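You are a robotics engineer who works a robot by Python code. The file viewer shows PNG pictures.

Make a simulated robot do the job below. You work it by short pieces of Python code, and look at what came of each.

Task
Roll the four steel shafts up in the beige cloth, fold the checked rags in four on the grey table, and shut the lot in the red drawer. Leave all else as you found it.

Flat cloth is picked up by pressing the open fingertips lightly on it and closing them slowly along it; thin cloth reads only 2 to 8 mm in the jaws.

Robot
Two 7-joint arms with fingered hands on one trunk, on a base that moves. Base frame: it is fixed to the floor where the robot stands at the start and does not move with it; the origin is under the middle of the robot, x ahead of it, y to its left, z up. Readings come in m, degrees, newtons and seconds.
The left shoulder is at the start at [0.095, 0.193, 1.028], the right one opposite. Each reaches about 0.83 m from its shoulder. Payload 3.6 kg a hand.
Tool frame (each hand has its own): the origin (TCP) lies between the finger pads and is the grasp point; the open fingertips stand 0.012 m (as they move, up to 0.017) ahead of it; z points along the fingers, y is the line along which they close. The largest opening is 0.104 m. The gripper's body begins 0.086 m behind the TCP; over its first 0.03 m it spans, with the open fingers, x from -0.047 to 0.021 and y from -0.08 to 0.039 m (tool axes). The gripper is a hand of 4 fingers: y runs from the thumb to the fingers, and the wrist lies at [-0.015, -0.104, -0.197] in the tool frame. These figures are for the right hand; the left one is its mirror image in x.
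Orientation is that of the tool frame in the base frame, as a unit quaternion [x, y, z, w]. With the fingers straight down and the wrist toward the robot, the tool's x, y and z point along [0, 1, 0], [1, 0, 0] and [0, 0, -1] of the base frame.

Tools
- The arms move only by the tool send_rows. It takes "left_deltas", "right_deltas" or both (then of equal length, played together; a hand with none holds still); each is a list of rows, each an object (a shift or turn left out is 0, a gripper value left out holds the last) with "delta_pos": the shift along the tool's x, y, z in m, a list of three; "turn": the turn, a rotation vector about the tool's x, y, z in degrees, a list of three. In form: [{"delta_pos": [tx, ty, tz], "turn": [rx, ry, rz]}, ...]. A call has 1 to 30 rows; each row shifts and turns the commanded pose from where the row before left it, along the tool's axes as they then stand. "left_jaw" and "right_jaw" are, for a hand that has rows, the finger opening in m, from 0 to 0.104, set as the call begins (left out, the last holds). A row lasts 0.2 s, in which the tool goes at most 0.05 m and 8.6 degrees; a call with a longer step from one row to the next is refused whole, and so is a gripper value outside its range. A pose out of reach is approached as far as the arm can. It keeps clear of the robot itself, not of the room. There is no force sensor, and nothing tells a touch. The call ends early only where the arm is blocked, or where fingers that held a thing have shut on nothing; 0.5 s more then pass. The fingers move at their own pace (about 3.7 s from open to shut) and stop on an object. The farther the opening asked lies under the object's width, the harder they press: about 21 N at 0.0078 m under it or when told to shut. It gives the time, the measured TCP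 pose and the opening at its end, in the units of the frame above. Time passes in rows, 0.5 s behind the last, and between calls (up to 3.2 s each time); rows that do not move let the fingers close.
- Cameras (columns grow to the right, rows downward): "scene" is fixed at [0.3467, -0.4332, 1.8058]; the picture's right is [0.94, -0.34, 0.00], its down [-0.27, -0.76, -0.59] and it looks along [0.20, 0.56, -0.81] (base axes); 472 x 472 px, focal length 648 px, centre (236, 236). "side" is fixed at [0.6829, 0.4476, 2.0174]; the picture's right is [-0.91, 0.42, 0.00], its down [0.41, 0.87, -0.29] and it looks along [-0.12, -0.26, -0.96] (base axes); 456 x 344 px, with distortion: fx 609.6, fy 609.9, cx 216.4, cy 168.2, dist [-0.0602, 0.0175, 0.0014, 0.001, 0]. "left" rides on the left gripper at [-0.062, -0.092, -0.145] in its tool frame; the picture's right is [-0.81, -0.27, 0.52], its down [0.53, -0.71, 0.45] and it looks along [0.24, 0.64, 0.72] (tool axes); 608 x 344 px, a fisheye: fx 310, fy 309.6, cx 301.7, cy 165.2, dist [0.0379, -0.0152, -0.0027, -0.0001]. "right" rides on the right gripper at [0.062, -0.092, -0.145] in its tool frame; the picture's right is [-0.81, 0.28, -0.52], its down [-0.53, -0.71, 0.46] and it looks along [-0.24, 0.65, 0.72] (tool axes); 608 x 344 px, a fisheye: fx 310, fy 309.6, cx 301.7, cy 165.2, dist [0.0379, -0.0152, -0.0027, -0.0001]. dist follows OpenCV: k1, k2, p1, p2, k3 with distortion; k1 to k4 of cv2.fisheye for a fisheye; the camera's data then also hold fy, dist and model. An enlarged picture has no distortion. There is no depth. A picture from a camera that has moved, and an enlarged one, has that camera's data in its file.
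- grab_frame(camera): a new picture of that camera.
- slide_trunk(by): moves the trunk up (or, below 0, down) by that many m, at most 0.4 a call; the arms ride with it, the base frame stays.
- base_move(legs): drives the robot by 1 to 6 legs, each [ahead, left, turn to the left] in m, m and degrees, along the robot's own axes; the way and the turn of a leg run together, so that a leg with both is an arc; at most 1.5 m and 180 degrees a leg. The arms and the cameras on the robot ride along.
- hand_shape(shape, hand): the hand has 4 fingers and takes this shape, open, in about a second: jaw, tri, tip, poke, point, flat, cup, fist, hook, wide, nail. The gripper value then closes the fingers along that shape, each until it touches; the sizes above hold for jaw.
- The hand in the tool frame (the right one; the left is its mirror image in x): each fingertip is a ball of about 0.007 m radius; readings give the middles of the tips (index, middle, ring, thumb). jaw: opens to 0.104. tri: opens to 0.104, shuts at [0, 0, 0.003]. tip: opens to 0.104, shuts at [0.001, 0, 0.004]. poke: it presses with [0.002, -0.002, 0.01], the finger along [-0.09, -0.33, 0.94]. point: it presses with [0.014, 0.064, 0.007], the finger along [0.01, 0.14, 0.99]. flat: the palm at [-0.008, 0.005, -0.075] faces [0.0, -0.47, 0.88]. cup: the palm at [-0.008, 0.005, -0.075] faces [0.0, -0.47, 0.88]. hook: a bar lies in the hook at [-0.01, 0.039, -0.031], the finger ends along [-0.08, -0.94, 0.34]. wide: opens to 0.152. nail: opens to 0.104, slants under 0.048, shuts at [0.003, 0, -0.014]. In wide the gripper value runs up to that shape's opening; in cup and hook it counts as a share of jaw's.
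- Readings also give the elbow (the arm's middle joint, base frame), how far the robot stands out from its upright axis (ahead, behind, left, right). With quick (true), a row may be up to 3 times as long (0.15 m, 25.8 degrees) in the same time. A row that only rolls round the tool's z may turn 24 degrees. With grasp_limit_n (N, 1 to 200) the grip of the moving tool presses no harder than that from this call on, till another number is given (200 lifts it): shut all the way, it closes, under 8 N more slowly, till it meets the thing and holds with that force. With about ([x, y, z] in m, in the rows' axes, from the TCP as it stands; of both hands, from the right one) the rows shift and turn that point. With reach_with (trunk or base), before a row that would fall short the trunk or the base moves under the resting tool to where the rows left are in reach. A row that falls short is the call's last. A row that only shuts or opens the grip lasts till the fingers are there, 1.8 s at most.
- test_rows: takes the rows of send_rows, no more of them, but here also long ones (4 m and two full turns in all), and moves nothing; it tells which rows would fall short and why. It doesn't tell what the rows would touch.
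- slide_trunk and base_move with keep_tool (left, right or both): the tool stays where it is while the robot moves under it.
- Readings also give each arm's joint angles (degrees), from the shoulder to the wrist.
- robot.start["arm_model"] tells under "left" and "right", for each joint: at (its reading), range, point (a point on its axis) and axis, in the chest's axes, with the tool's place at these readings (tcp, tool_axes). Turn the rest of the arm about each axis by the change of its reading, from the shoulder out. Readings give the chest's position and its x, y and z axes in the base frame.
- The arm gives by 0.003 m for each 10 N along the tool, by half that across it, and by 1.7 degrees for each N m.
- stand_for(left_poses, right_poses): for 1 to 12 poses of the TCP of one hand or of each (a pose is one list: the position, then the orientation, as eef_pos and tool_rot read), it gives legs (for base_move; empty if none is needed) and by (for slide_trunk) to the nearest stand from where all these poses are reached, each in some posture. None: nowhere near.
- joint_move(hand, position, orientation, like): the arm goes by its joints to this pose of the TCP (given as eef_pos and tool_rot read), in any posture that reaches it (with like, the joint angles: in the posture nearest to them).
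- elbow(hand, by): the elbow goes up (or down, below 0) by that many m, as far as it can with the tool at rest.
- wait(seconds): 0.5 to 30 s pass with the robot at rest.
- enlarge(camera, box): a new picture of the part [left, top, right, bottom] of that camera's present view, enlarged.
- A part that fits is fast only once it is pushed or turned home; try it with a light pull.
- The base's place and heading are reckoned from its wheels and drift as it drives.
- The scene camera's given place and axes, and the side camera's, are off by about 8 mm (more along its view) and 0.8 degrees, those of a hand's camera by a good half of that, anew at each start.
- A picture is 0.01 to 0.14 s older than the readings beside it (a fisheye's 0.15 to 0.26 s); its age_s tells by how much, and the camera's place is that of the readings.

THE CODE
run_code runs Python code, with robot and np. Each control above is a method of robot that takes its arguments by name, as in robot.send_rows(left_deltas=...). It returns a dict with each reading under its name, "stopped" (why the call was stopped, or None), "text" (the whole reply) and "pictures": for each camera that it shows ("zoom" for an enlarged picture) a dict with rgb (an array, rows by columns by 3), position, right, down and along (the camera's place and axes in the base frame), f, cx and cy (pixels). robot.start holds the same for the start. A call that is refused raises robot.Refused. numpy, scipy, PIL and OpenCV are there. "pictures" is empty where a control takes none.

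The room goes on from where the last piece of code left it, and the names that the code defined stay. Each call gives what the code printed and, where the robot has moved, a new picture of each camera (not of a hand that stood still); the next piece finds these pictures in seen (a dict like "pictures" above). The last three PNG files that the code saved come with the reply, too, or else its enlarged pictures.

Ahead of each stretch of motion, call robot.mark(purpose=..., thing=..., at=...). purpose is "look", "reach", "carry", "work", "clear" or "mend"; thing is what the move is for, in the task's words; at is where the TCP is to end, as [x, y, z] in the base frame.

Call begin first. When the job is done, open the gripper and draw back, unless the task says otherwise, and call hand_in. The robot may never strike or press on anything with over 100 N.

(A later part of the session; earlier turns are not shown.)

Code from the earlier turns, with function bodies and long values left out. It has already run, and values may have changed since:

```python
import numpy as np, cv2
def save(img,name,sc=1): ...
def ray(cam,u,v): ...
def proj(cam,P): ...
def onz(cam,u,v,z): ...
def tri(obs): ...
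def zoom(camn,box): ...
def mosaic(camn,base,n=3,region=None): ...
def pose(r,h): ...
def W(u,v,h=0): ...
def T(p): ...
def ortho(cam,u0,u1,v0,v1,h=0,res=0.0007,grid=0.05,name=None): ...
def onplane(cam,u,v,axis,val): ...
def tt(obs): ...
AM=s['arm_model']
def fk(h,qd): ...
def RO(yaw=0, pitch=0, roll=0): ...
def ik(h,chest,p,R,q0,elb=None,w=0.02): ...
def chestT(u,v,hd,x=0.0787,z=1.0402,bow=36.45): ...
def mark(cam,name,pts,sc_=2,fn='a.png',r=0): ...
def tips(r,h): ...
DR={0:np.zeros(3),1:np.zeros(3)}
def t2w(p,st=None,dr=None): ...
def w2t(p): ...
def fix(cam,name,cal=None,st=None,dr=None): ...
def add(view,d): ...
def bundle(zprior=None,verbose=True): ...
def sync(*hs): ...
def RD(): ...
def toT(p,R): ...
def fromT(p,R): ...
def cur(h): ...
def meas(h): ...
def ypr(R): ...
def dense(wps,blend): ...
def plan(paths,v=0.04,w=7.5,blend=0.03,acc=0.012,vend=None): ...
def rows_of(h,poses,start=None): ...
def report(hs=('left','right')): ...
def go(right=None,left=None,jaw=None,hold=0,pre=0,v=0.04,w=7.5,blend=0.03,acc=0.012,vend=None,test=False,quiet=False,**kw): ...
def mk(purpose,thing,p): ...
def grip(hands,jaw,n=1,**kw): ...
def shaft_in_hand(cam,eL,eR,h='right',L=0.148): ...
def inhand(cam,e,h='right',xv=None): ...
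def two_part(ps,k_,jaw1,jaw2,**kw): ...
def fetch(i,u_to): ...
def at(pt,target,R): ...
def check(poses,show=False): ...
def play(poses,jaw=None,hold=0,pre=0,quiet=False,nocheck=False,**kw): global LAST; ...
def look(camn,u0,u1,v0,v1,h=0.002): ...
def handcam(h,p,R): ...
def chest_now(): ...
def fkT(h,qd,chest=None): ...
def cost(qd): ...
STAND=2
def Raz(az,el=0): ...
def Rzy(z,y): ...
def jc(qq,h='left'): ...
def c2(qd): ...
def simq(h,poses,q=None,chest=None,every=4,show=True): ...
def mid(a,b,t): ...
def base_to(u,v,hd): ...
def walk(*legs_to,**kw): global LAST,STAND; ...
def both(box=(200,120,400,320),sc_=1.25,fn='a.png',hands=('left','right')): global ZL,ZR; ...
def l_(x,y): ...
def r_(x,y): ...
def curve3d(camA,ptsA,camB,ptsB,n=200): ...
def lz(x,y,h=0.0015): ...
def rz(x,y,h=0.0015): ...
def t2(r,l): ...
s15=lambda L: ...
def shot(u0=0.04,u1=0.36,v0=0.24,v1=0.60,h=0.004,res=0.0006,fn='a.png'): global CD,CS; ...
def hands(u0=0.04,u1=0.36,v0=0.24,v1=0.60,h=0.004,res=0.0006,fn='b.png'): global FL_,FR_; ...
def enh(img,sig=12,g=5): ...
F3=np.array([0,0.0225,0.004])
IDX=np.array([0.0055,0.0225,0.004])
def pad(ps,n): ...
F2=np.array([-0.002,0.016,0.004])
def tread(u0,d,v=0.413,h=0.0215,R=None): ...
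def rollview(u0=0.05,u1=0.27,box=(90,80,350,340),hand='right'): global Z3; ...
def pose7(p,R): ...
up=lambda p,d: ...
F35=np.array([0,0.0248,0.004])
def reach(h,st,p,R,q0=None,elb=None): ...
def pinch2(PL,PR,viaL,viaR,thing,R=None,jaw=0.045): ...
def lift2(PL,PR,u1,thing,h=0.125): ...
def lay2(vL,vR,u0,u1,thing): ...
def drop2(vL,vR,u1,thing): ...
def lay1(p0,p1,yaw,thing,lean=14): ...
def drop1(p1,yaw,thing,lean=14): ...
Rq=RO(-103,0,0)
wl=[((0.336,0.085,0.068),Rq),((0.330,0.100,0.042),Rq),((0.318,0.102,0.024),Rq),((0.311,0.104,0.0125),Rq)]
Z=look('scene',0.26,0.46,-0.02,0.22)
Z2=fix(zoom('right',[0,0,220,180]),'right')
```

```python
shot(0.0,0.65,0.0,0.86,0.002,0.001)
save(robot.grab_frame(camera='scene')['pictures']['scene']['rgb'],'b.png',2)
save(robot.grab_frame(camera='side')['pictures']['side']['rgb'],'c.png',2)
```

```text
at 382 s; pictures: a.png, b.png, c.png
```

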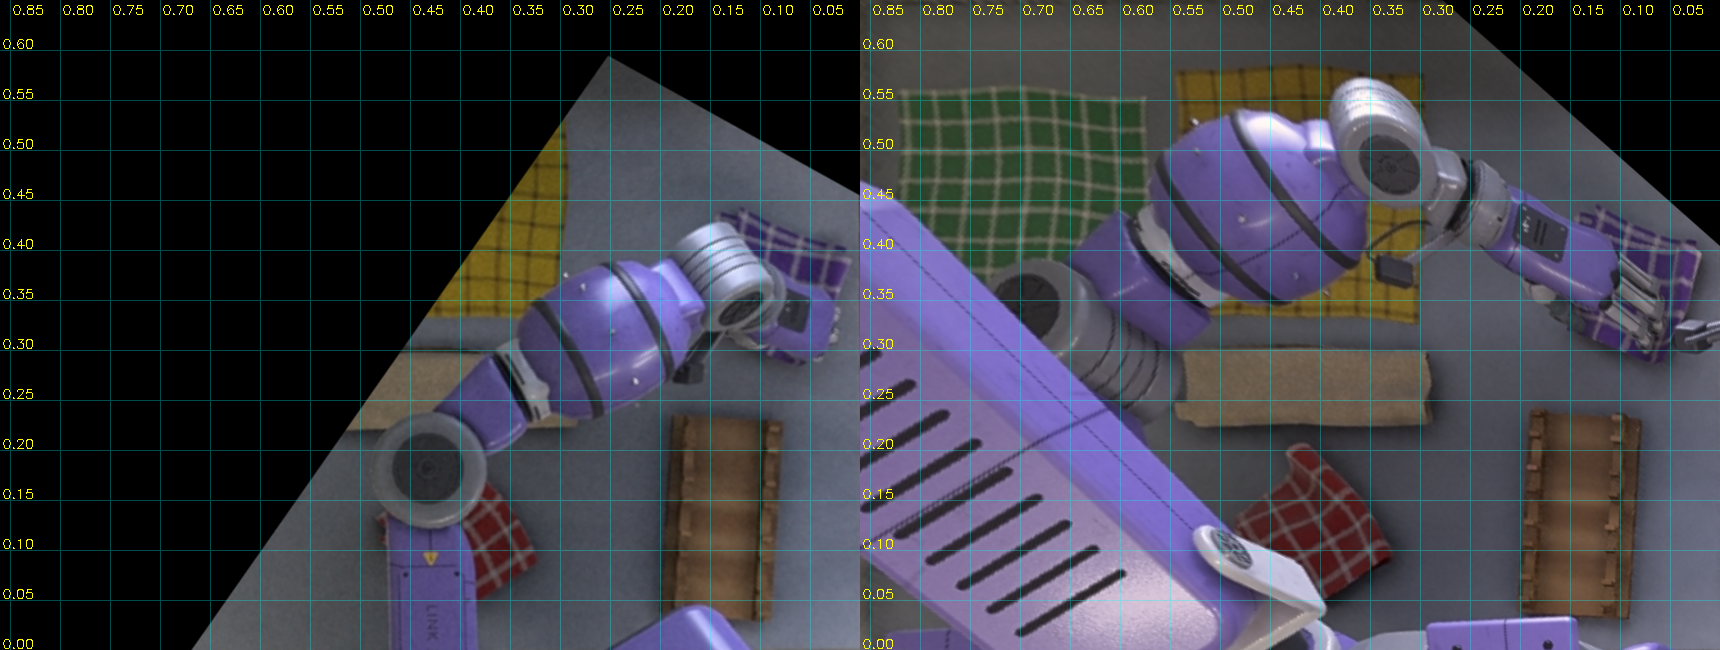

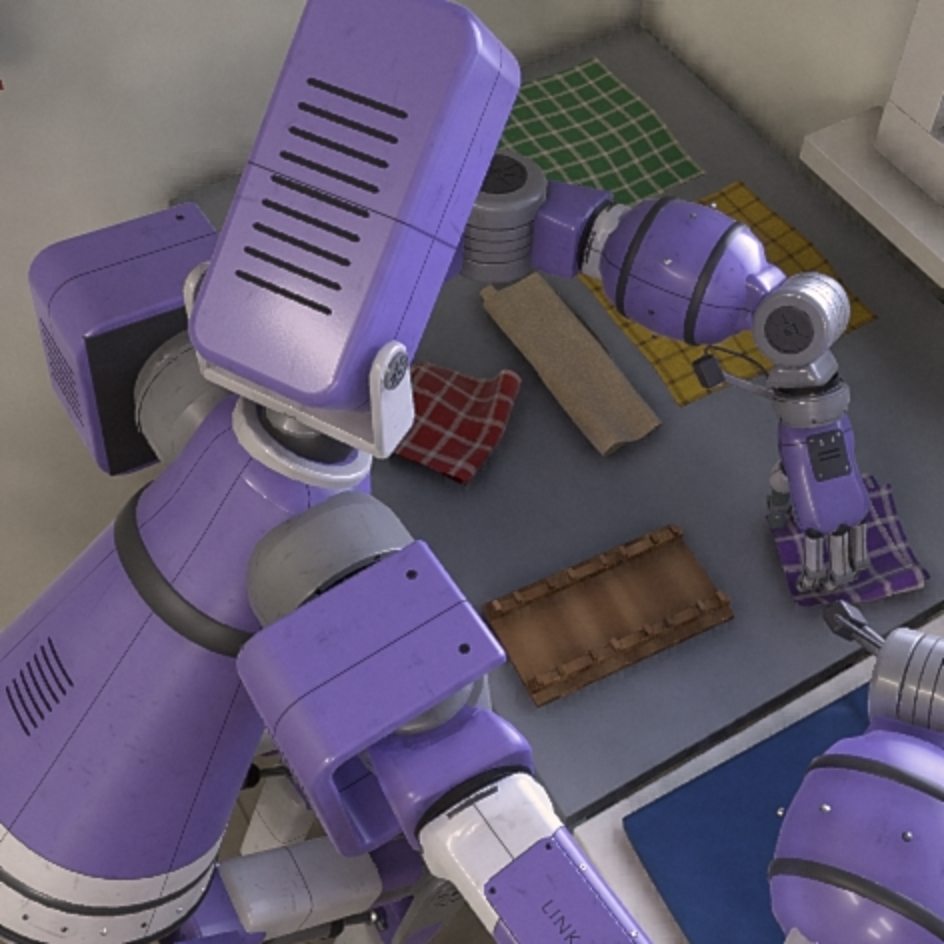

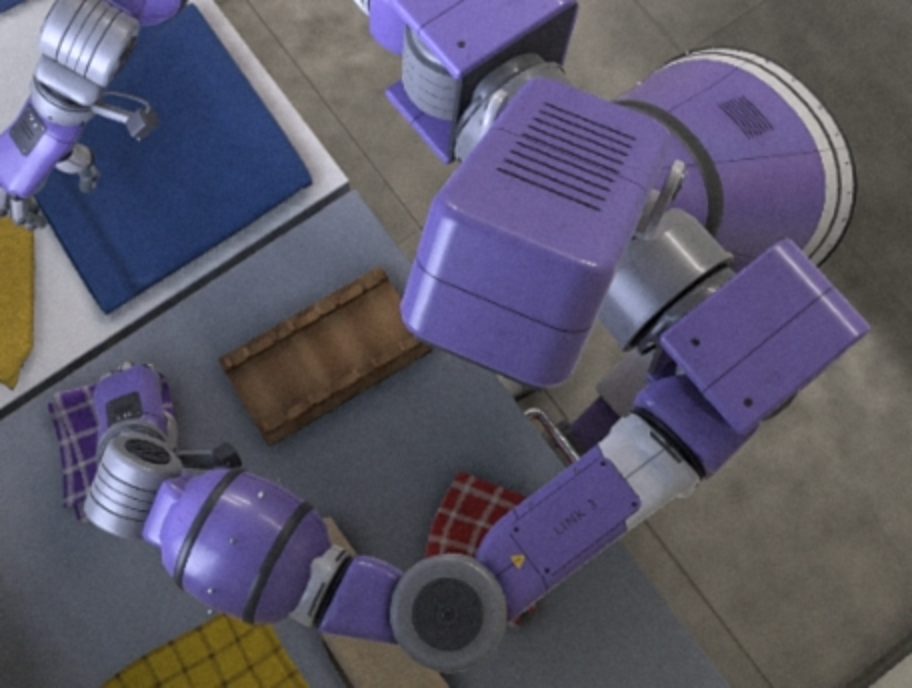

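```python
PL=(0.4545,0.515,0.0078); PR=(0.4545,0.333,0.0078)
viaL=[((0.313,0.108,0.05),RO(-100,0,0)),((0.37,0.30,0.085),RO(-50,0,0)),((0.44,0.49,0.07),RO(-4,0,0))]
viaR=[((0.275,-0.122,0.10),RO()),((0.35,0.07,0.10),RO()),((0.44,0.295,0.075),RO())]
ps=plan({'left':viaL+[(up(PL,0.026),RO()),(PL,RO())],'right':viaR+[(up(PR,0.026),RO()),(PR,RO())]},0.035,7.5,0.02,0.009,0.0025)
print(len(ps['left'])); print(check(ps,True))
o1=simq('left',ps['left']); o2=simq('right',ps['right'])
print(min(np.linalg.norm(a[0]-b[0]) for a,b in zip(ps['left'],ps['right'])))
```

```text
26
every row is in reach
left fingertips at the last pose, as now bent (base frame): [[0.934, 0.509, 0.786], [0.932, 0.526, 0.786], [0.93, 0.542, 0.79], [0.865, 0.503, 0.787]]
right fingertips at the last pose, as now bent (base frame): [[0.96, 0.341, 0.785], [0.963, 0.325, 0.785], [0.966, 0.308, 0.789], [0.902, 0.325, 0.786]]
True
left 0 [116.   6. -80.  71. 103. -67. -46.] tcp [0.31 0.1  0.02] elbow [0.19 0.44 0.2 ] wrist [0.35 0.2  0.21] err 0.0
left 4 [114.  17. -70.  85.  91. -71. -24.] tcp [0.33 0.17 0.06] elbow [0.17 0.51 0.19] wrist [0.34 0.28 0.26] err 0.0
left 8 [112.  34. -64.  96.  79. -72.   1.] tcp [0.36 0.28 0.08] elbow [0.14 0.59 0.19] wrist [0.32 0.38 0.28] err 0.0
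left 12 [110.  43. -62.  96.  68. -73.  18.] tcp [0.4  0.39 0.08] elbow [0.11 0.63 0.19] wrist [0.32 0.45 0.28] err 0.0
left 16 [109.  47. -60.  91.  60. -74.  28.] tcp [0.43 0.47 0.07] elbow [0.09 0.64 0.19] wrist [0.33 0.5  0.27] err 0.0
left 20 [105.  46. -59.  85.  56. -71.  30.] tcp [0.45 0.51 0.04] elbow [0.09 0.64 0.18] wrist [0.35 0.53 0.23] err 0.0001
left 24 [101.  46. -58.  83.  53. -68.  30.] tcp [0.45 0.52 0.01] elbow [0.09 0.64 0.16] wrist [0.35 0.53 0.21] err 0.0001
left 25 [101.  46. -58.  83.  53. -68.  30.] tcp [0.45 0.52 0.01] elbow [0.09 0.64 0.16] wrist [0.35 0.53 0.21] err 0.0001
right 0 [ 119.   95.  -73.  125. -105.   67. -143.] tcp [ 0.27 -0.12  0.1 ] elbow [-0.09 -0.27  0.26] wrist [ 0.17 -0.14  0.3 ] err 0.0
right 4 [ 103.   81.  -55.  126. -112.   76. -133.] tcp [ 0.3  -0.06  0.1 ] elbow [-0.02 -0.26  0.24] wrist [ 0.19 -0.08  0.3 ] err 0.0
right 8 [ 116.   58.  -68.  121. -121.   87. -119.] tcp [0.34 0.05 0.1 ] elbow [ 0.09 -0.2   0.23] wrist [0.24 0.04 0.3 ] err 0.0
right 12 [ 127.   35.  -84.  105. -123.   84. -108.] tcp [0.39 0.18 0.09] elbow [ 0.17 -0.1   0.25] wrist [0.29 0.16 0.29] err 0.0
right 16 [ 131.   15.  -92.   83. -121.   78. -106.] tcp [0.43 0.28 0.08] elbow [0.2  0.   0.27] wrist [0.33 0.26 0.27] err 0.0
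right 20 [ 129.    4.  -96.   69. -121.   72. -106.] tcp [0.45 0.33 0.04] elbow [0.21 0.06 0.26] wrist [0.35 0.31 0.24] err 0.0
right 24 [ 126.    3.  -98.   66. -123.   70. -105.] tcp [0.45 0.33 0.01] elbow [0.21 0.07 0.24] wrist [0.35 0.32 0.21] err 0.0
right 25 [ 126.    3.  -98.   66. -123.   70. -105.] tcp [0.45 0.33 0.01] elbow [0.21 0.07 0.24] wrist [0.35 0.32 0.21] err 0.0
0.182
at 382 s; pictures: scene, side
```

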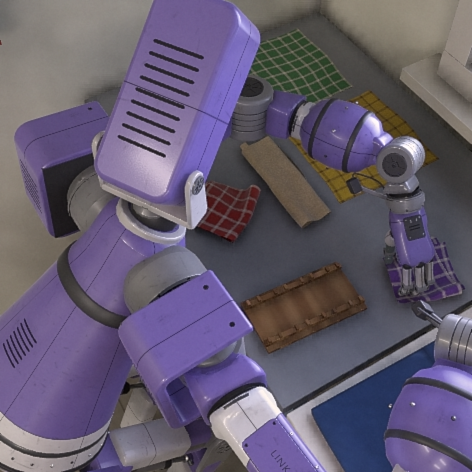

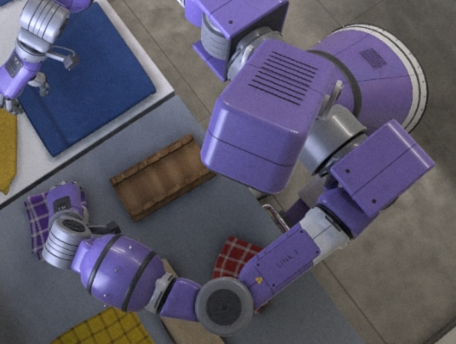

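```python
mk('reach','yellow checked rag',up(PL,0.035))
go(left=viaL+[(up(PL,0.035),RO())],right=viaR+[(up(PR,0.035),RO())],v=0.035,acc=0.009,blend=0.025)
hands(0.28,0.64,0.26,0.60,0.002,0.0006)
shot(0.22,0.50,0.0,0.28,0.006,0.0005)
```

```text
t 386.2 rows 20
 right at [0.4544 0.3333 0.0436] ypr [0.2 0.2 0. ] off [-0.1  0.3  0.8] open 0.045 elbow [0.21 0.07 0.25] q [127, 3, -92, 66, -123, 74, -109]
    tips [[0.0058, 0.0296, 0.0043], [-0.0112, 0.0296, 0.0045], [-0.0279, 0.03, 0.0003], [-0.0006, -0.0307, 0.004]] tip h [0.0392 0.039  0.0432 0.0397]
 left at [0.4544 0.5156 0.0441] ypr [-0.   0.1 -0.2] off [-0.1  0.6  1.3] open 0.0551 elbow [0.1  0.66 0.26] q [130, 50, -96, 84, 71, -56, 39]
    tips [[-0.0068, 0.0337, 0.0033], [0.011, 0.0345, 0.0035], [0.0269, 0.0349, -0.0002], [-0.0002, -0.036, 0.0034]] tip h [0.0408 0.0405 0.0441 0.0408]
at 386 s; pictures: scene, right, left, side, b.png, a.png
```

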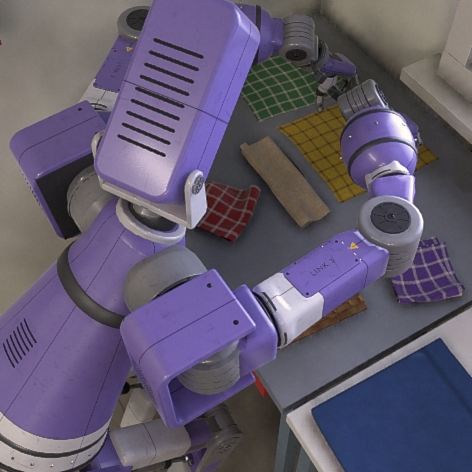

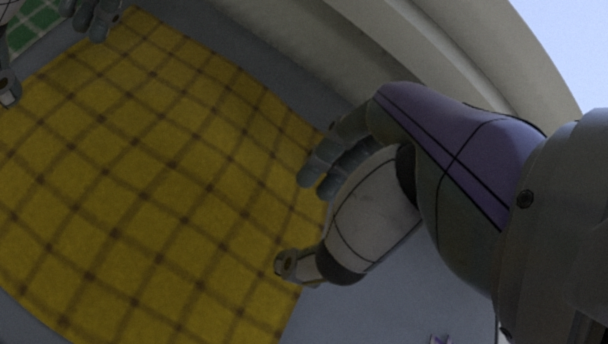

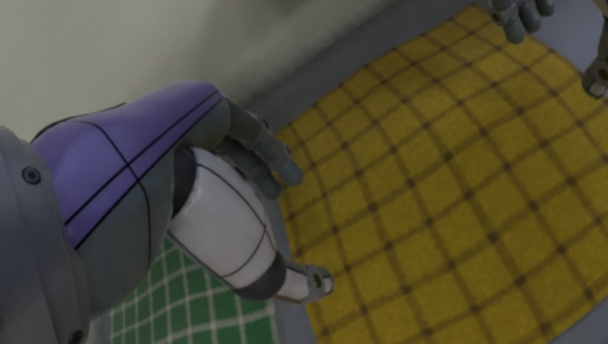

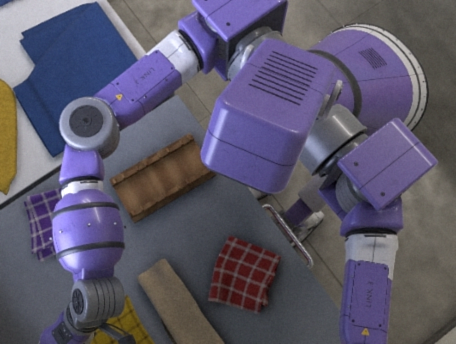

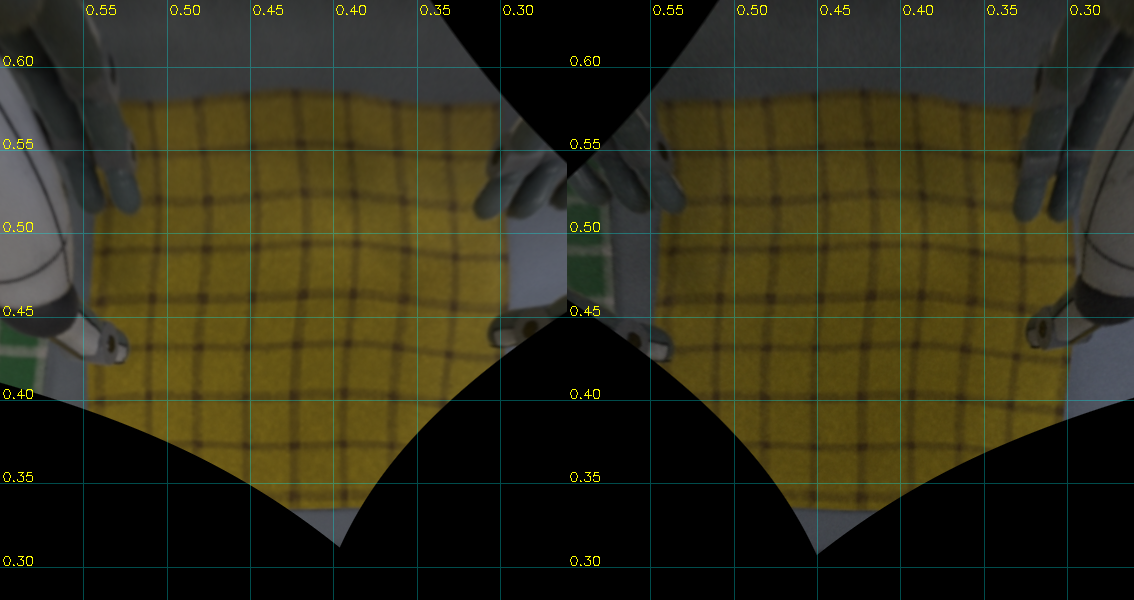

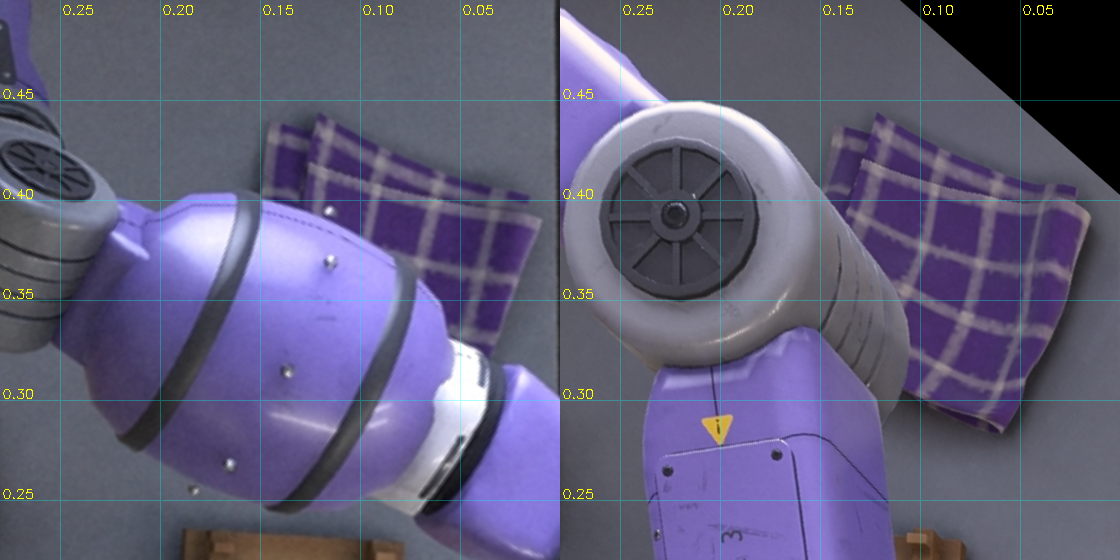

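```python
PL=(0.4585,0.514,0.0078); PR=(0.456,0.333,0.0078)
mk('reach','yellow checked rag',PL)
go(left=[(up(PL,0.022),RO()),(PL,RO())],right=[(up(PR,0.022),RO()),(PR,RO())],jaw=0.045,v=0.02,acc=0.006,vend=0.0025,blend=0.01)
grip(['right','left'],0.0,n=2,grasp_limit_n=20)
both()
```

```text
t 388.1 rows 7
 right at [0.4559 0.3332 0.0116] ypr [ 0.3 -0.1  0.1] off [-0.1  0.2  3.8] open 0.0447 elbow [0.21 0.07 0.23] q [124, 3, -94, 66, -126, 72, -107]
    tips [[0.0058, 0.0296, 0.0043], [-0.0112, 0.0296, 0.0045], [-0.0279, 0.03, 0.0003], [-0.0006, -0.0307, 0.004]] tip h [0.0074 0.0071 0.0113 0.0076]
 left at [0.4588 0.5141 0.0122] ypr [-0.  -0.2 -0.1] off [0.3 0.1 4.4] open 0.0447 elbow [0.1  0.65 0.25] q [128, 49, -100, 82, 69, -51, 41]
    tips [[-0.0054, 0.03, 0.0042], [0.0105, 0.0309, 0.0039], [0.0271, 0.0295, -0.0002], [0.0008, -0.0302, 0.0033]] tip h [0.0081 0.0084 0.0125 0.0088]
t 390.8 rows 2
 right at [0.4562 0.3336 0.013 ] ypr [ 0.2 -0.2  0.1] off [0.2 0.6 5.2] open 0.0 elbow [0.21 0.07 0.23] q [124, 3, -94, 66, -126, 72, -107]
    tips [[0.0053, 0.005, 0.0056], [-0.0104, 0.0045, 0.0042], [-0.0281, -0.0001, 0.0002], [-0.0018, -0.0064, 0.0022]] tip h [0.0074 0.0088 0.0127 0.0108]
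 left at [0.4587 0.5124 0.0132] ypr [-0.1 -0.2 -0.3] off [ 0.2 -1.6  5.4] open 0.0 elbow [0.1  0.65 0.25] q [128, 48, -100, 82, 69, -51, 41]
    tips [[-0.0054, 0.0065, 0.0052], [0.0105, 0.0036, 0.0041], [0.0267, -0.0005, 0.0015], [-0.0004, -0.0079, 0.0038]] tip h [0.0081 0.0091 0.0116 0.0094]
at 391 s; pictures: scene, right, left, side, a.png
```

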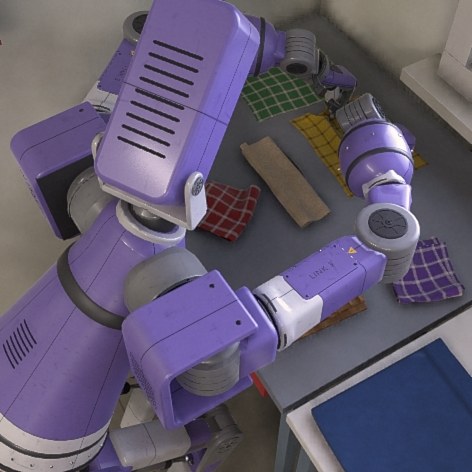

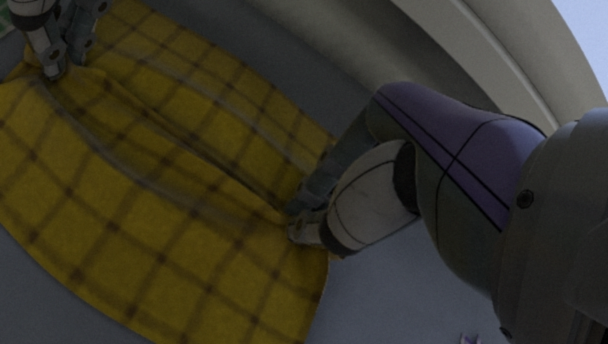

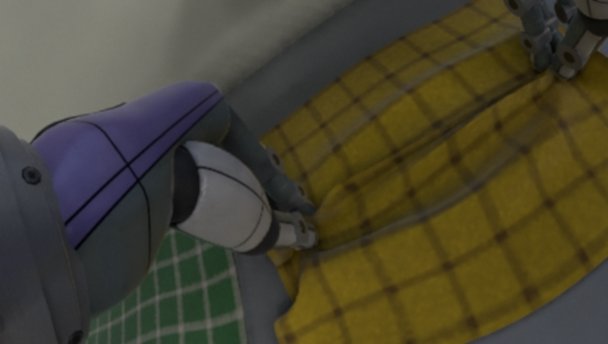

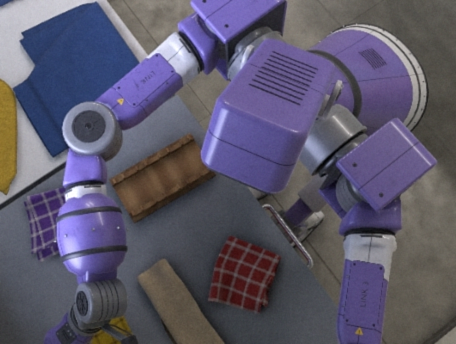

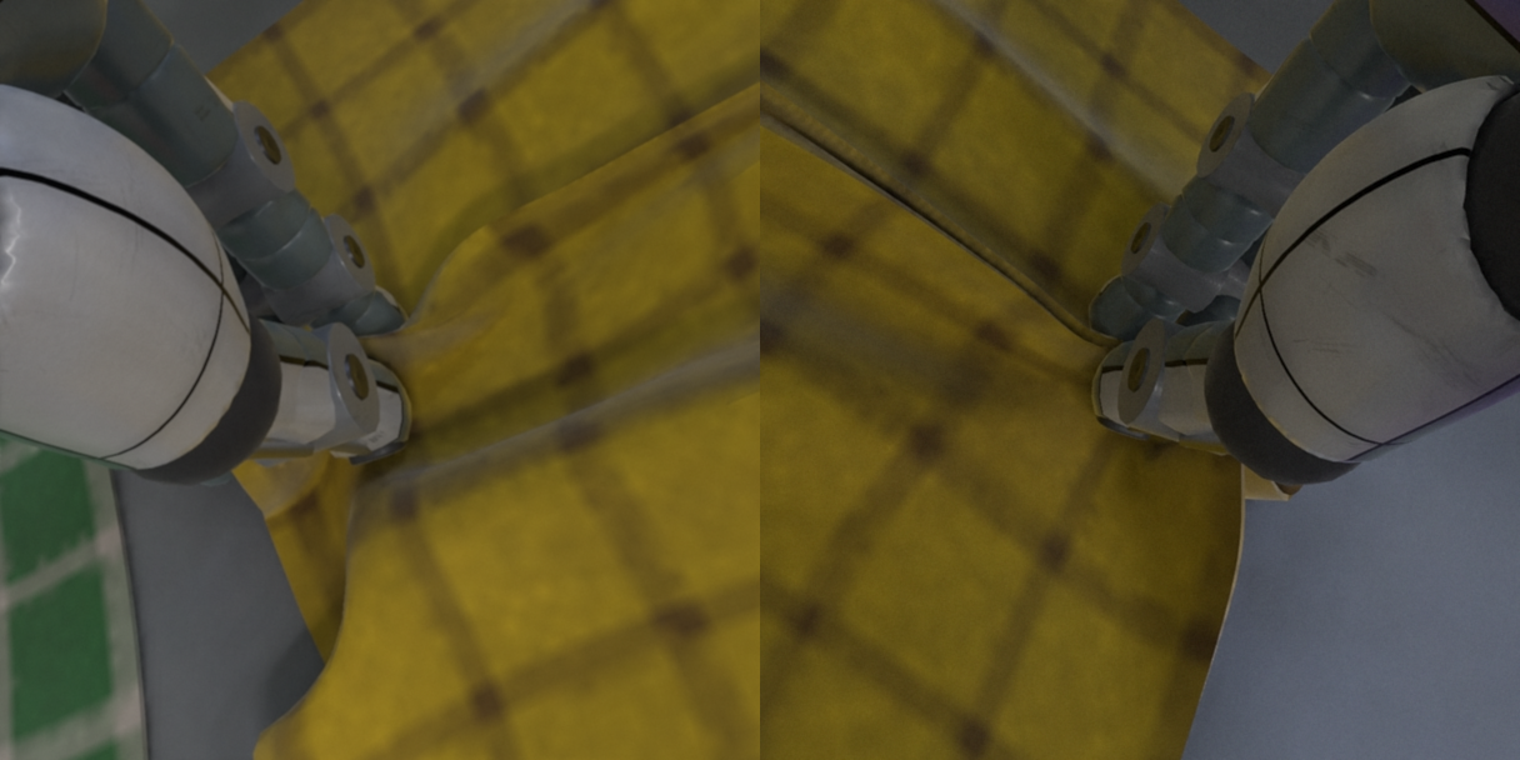

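```python
lift2(PL,PR,0.502,'yellow checked rag')
```

```text
t 393.3 rows 10
 right at [0.5016 0.3331 0.1258] ypr [0.2 0.2 0.1] off [-0.4  1.1  0.8] open 0.0 elbow [0.2  0.11 0.29] q [134, -5, -87, 43, -116, 74, -126]
    tips [[0.0053, 0.005, 0.0056], [-0.0104, 0.0045, 0.0042], [-0.0281, -0.0001, 0.0002], [-0.0018, -0.0064, 0.0022]] tip h [0.1202 0.1216 0.1256 0.1236]
 left at [0.5011 0.515  0.1263] ypr [-0.   0.1 -0.2] off [-0.9 -0.   1.3] open 0.0 elbow [0.13 0.62 0.29] q [137, 40, -94, 65, 81, -62, 26]
    tips [[-0.0061, 0.0065, 0.0055], [0.0105, 0.0036, 0.0041], [0.0267, -0.0005, 0.0015], [-0.0004, -0.0079, 0.0038]] tip h [0.1208 0.1222 0.1247 0.1225]
at 394 s; pictures: scene, right, left, side, a.png
```

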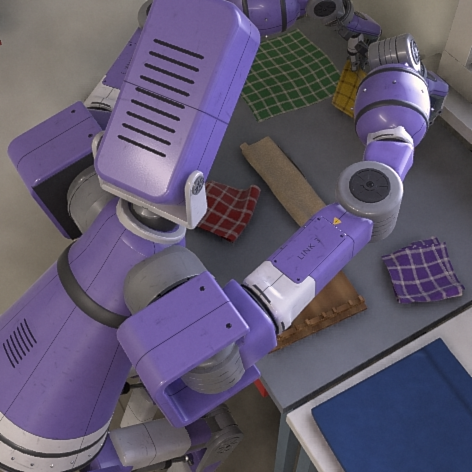

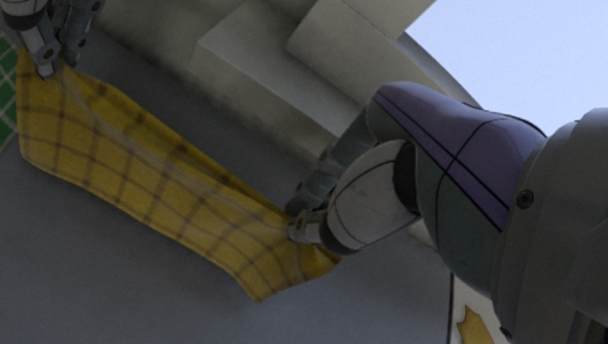

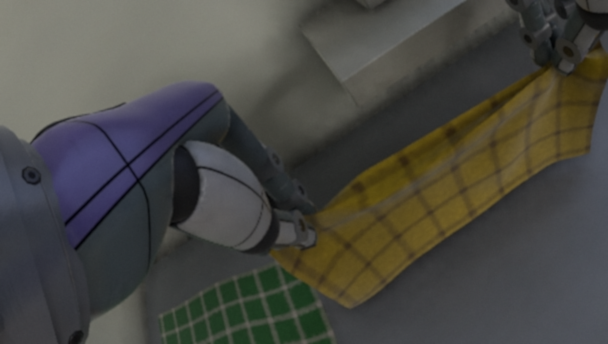

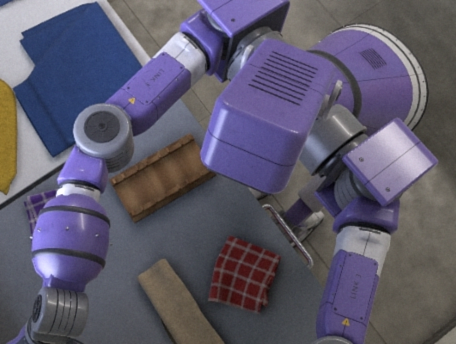

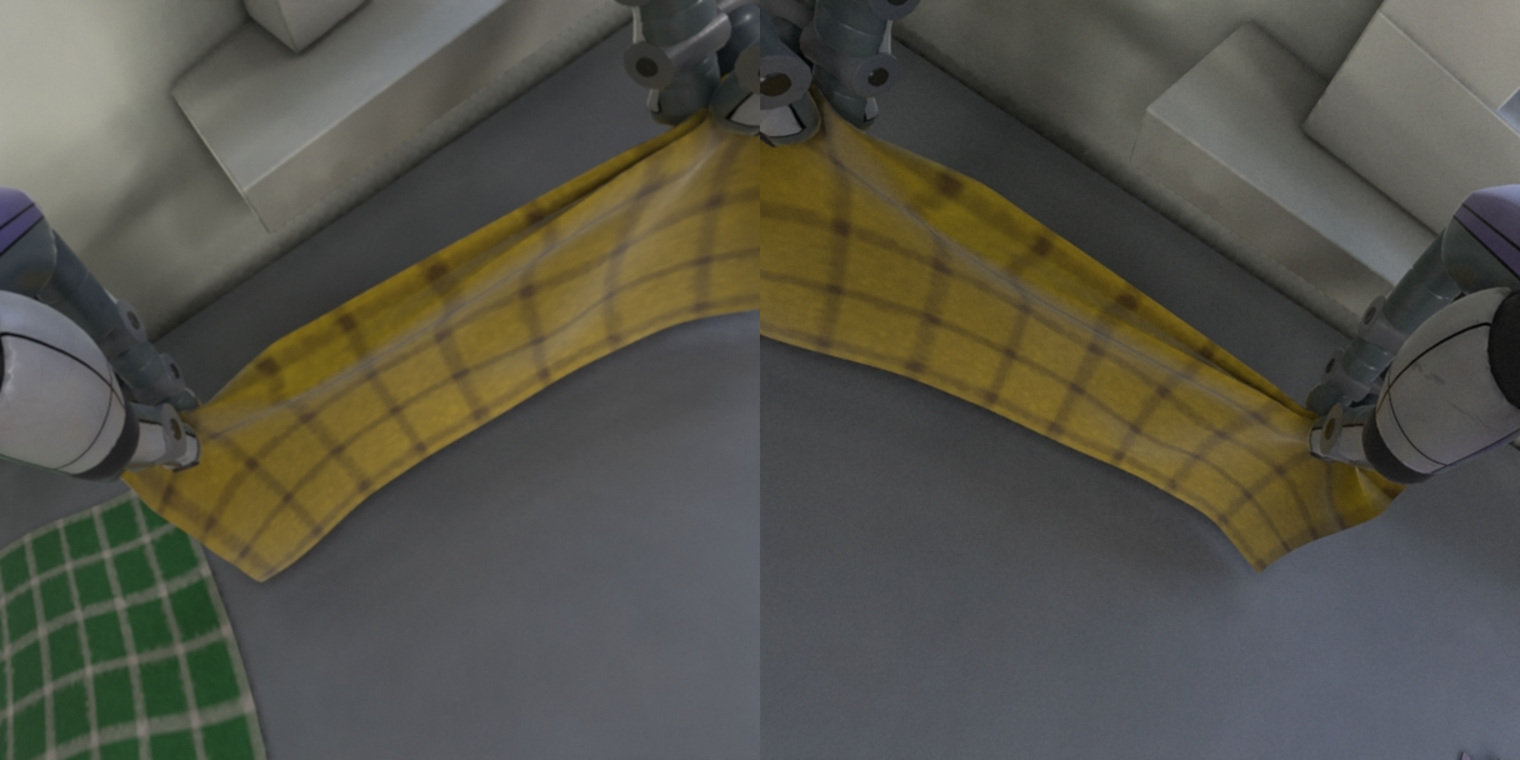

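```python
lay2(0.515,0.332,0.502,0.358,'yellow checked rag')
hands(0.28,0.56,0.26,0.60,0.004,0.0006)
both(box=(60,20,400,344))
```

```text
t 397.0 rows 13
 right at [0.3584 0.3324 0.0202] ypr [ 0.2 -0.   0.2] off [0.4 0.4 1.2] open 0.0 elbow [0.21 0.03 0.24] q [126, 9, -95, 93, -128, 84, -90]
    tips [[0.0053, 0.005, 0.0056], [-0.0104, 0.0045, 0.0042], [-0.0281, -0.0001, 0.0002], [-0.0018, -0.0064, 0.0022]] tip h [0.0146 0.016  0.0199 0.018 ]
 left at [0.358  0.5146 0.0208] ypr [-0.   0.  -0.2] off [ 0.  -0.4  1.8] open 0.0 elbow [0.03 0.7  0.25] q [130, 65, -100, 110, 60, -57, 53]
    tips [[-0.0061, 0.0065, 0.0055], [0.0105, 0.0036, 0.0041], [0.0267, -0.0005, 0.0015], [-0.0004, -0.0063, 0.0039]] tip h [0.0153 0.0167 0.0192 0.0169]
at 397 s; pictures: scene, right, left, side, b.png, a.png
```

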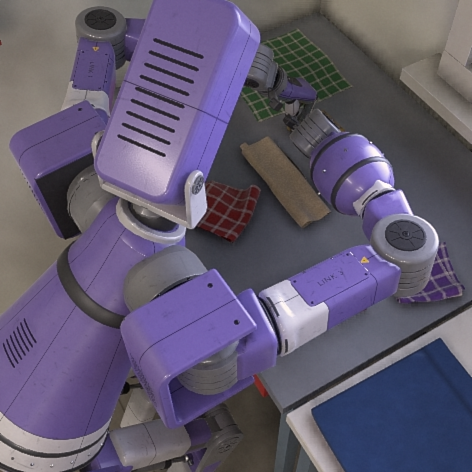

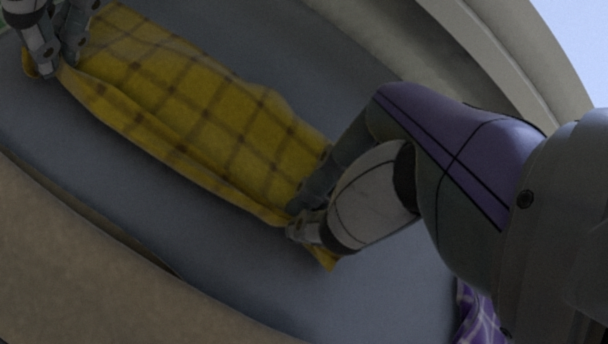

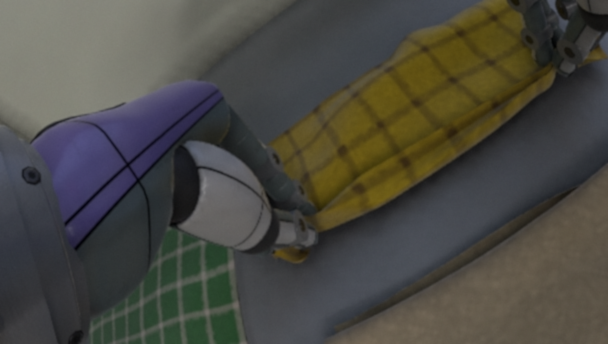

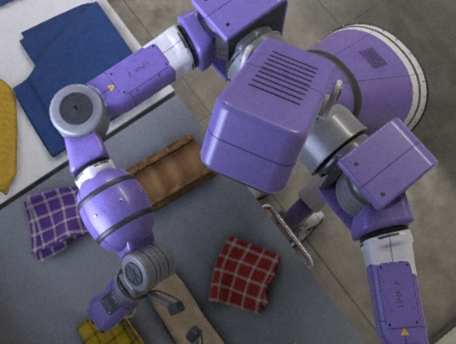

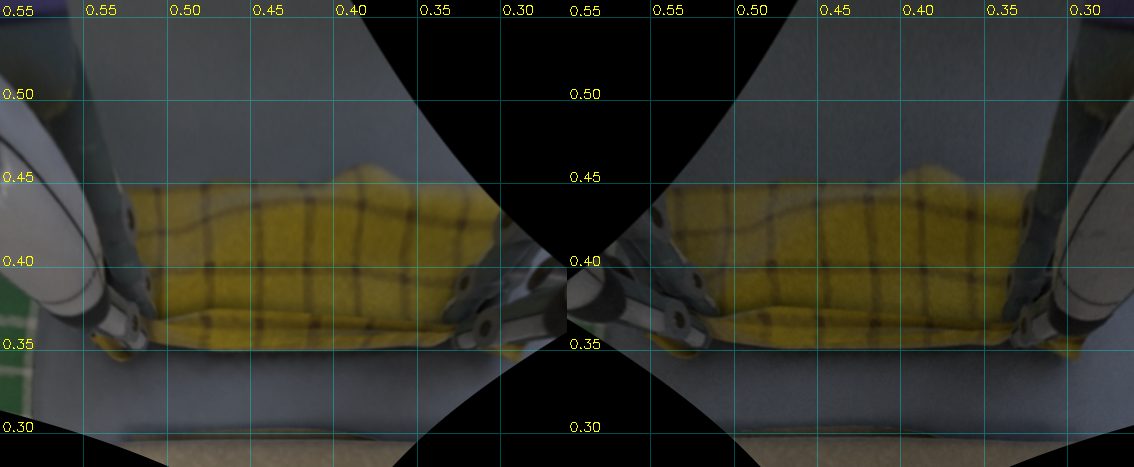

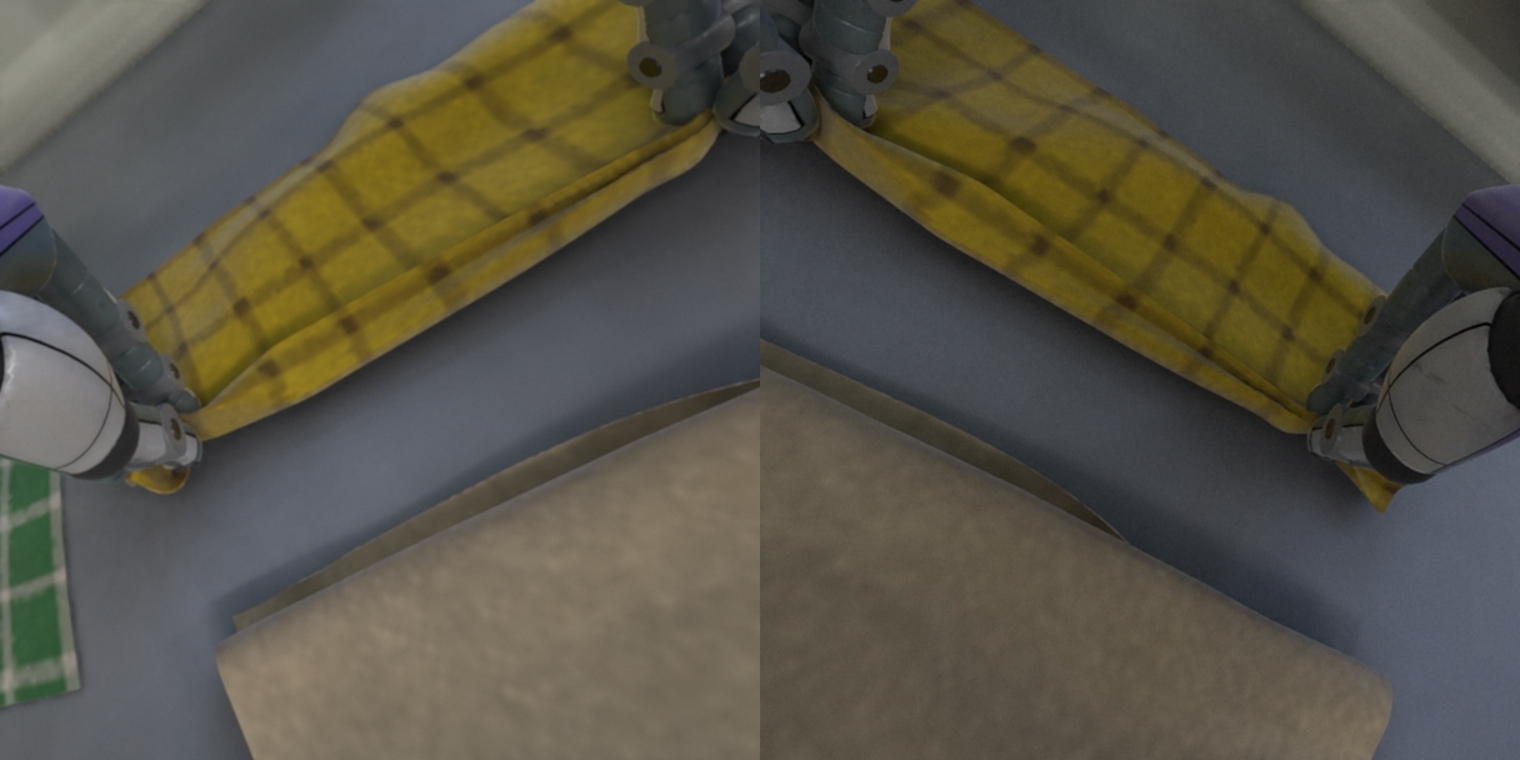

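```python
ZL=zoom('left',[330,0,520,140]); ZR=zoom('right',[170,40,360,180])
save(np.hstack([enh(ZL['rgb'],25,2.5),enh(ZR['rgb'],25,2.5)]),'a.png',1.3)
Z3=look('side',0.33,0.5,0.26,0.42); save(enh(Z3['rgb'],25,2),'b.png',1.5)
```

```text
at 397 s; pictures: a.png, b.png
```

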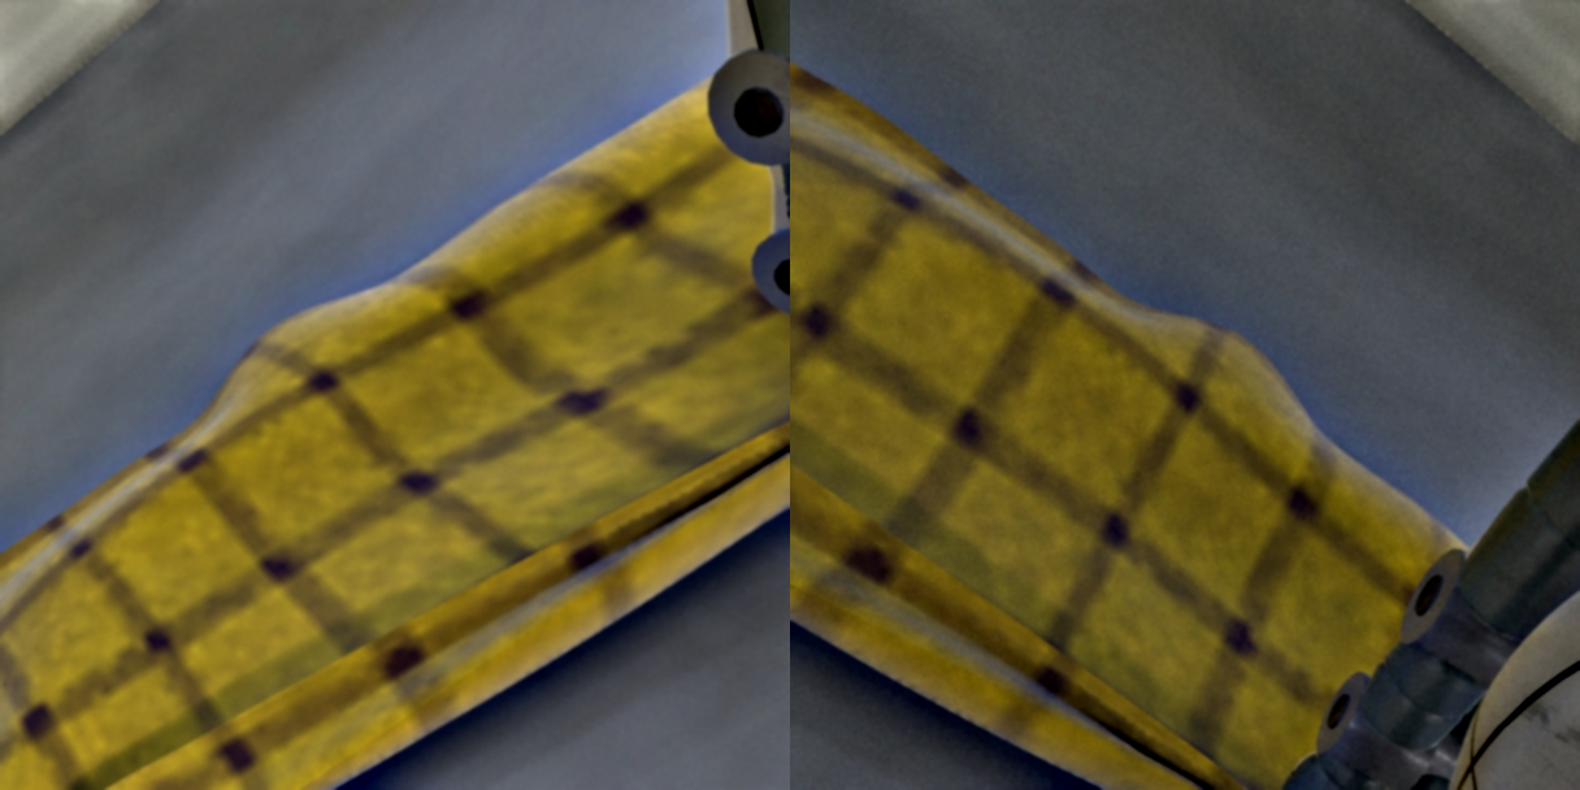

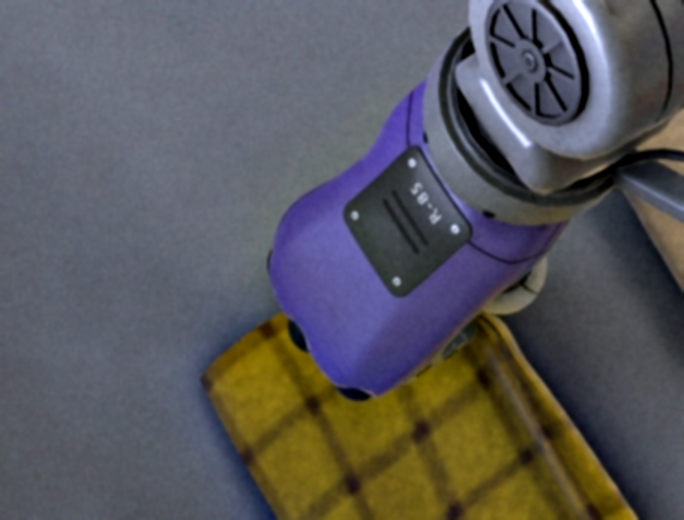

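```python
cl=fix(ZL,'left'); cr=fix(ZR,'right'); w_=ZL['rgb'].shape[1]
prs={'A':((322,380),(1187,397)),'B':((468,305),(1303,502)),'F':((192,460),(1057,293)),'D':((418,482),(1117,528)),'E':((583,402),(1239,637)),'G':((278,567),(968,428)),'hump':((262,342),(1216,333)),'H':((80,550),(905,200)),'I':((157,640),(816,322)),'edge':((160,452),(1080,265)),'edge2':((54,522),(955,178)),'ridge':((402,660),(867,563)),'ridge2':((586,557),(1050,682))}
for k,(a,b) in prs.items():
    p,e=tt([(cl,a[0]/1.3,a[1]/1.3),(cr,b[0]/1.3-w_,b[1]/1.3)]); print(k,np.round(p,4),np.round(e,4))
```

```text
A [0.4237 0.3886 0.0167] [0.0001 0.0001]
B [0.4199 0.3602 0.0149] [0.0002 0.0002]
F [0.4262 0.4174 0.017 ] [0.0001 0.0001]
D [0.3987 0.3864 0.0037] [0.0004 0.0004]
E [0.3922 0.3581 0.0048] [0.0002 0.0002]
G [0.3987 0.4164 0.0047] [0.0002 0.0002]
hump [0.4439 0.3903 0.0167] [0.0005 0.0005]
H [0.426  0.4468 0.0143] [0.0003 0.0003]
I [0.3967 0.4442 0.0087] [0.0002 0.0002]
edge [0.4465 0.4188 0.007 ] [0.0007 0.0007]
edge2 [0.4522 0.4476 0.0024] [0.0001 0.0001]
ridge [0.3588 0.4143 0.015 ] [0.0002 0.0002]
ridge2 [0.3579 0.3835 0.0144] [0.0002 0.0002]
at 397 s; pictures: none, as the robot has not moved
```

```python
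print(AM['right']['range'],AM['left']['range'])
mk('work','yellow checked rag',(0.336,0.515,0.019))
go(left=[((0.336,0.515,0.019),RO())],right=[((0.336,0.332,0.019),RO())],v=0.012,acc=0.005)
hands(0.26,0.52,0.26,0.60,0.004,0.0006)
both(box=(60,20,400,344))
```

```text
[[-66.0, 170.0], [-23.0, 147.0], [-147.0, 147.0], [2.0, 144.0], [-164.0, 164.0], [-115.0, 115.0], [-172.0, 172.0]] [[-66.0, 170.0], [-23.0, 147.0], [-147.0, 147.0], [2.0, 144.0], [-164.0, 164.0], [-115.0, 115.0], [-172.0, 172.0]]
t 398.5 rows 5
 right at [0.3355 0.3325 0.0192] ypr [ 0.2 -0.   0.2] off [-0.5  0.5  0.2] open 0.0 elbow [0.21 0.03 0.24] q [126, 10, -96, 98, -128, 86, -86]
    tips [[0.0053, 0.005, 0.0056], [-0.0104, 0.0045, 0.0042], [-0.0281, -0.0001, 0.0002], [-0.0018, -0.0064, 0.0022]] tip h [0.0136 0.015  0.0189 0.017 ]
 left at [0.3357 0.5144 0.02  ] ypr [-0.   0.  -0.2] off [-0.3 -0.6  1. ] open 0.0 elbow [0.02 0.71 0.25] q [129, 68, -100, 115, 59, -59, 54]
    tips [[-0.0061, 0.0065, 0.0055], [0.0105, 0.0036, 0.0041], [0.0267, -0.0005, 0.0015], [-0.0004, -0.0063, 0.0039]] tip h [0.0145 0.0159 0.0184 0.0161]
at 398 s; pictures: scene, right, left, side, b.png, a.png
```

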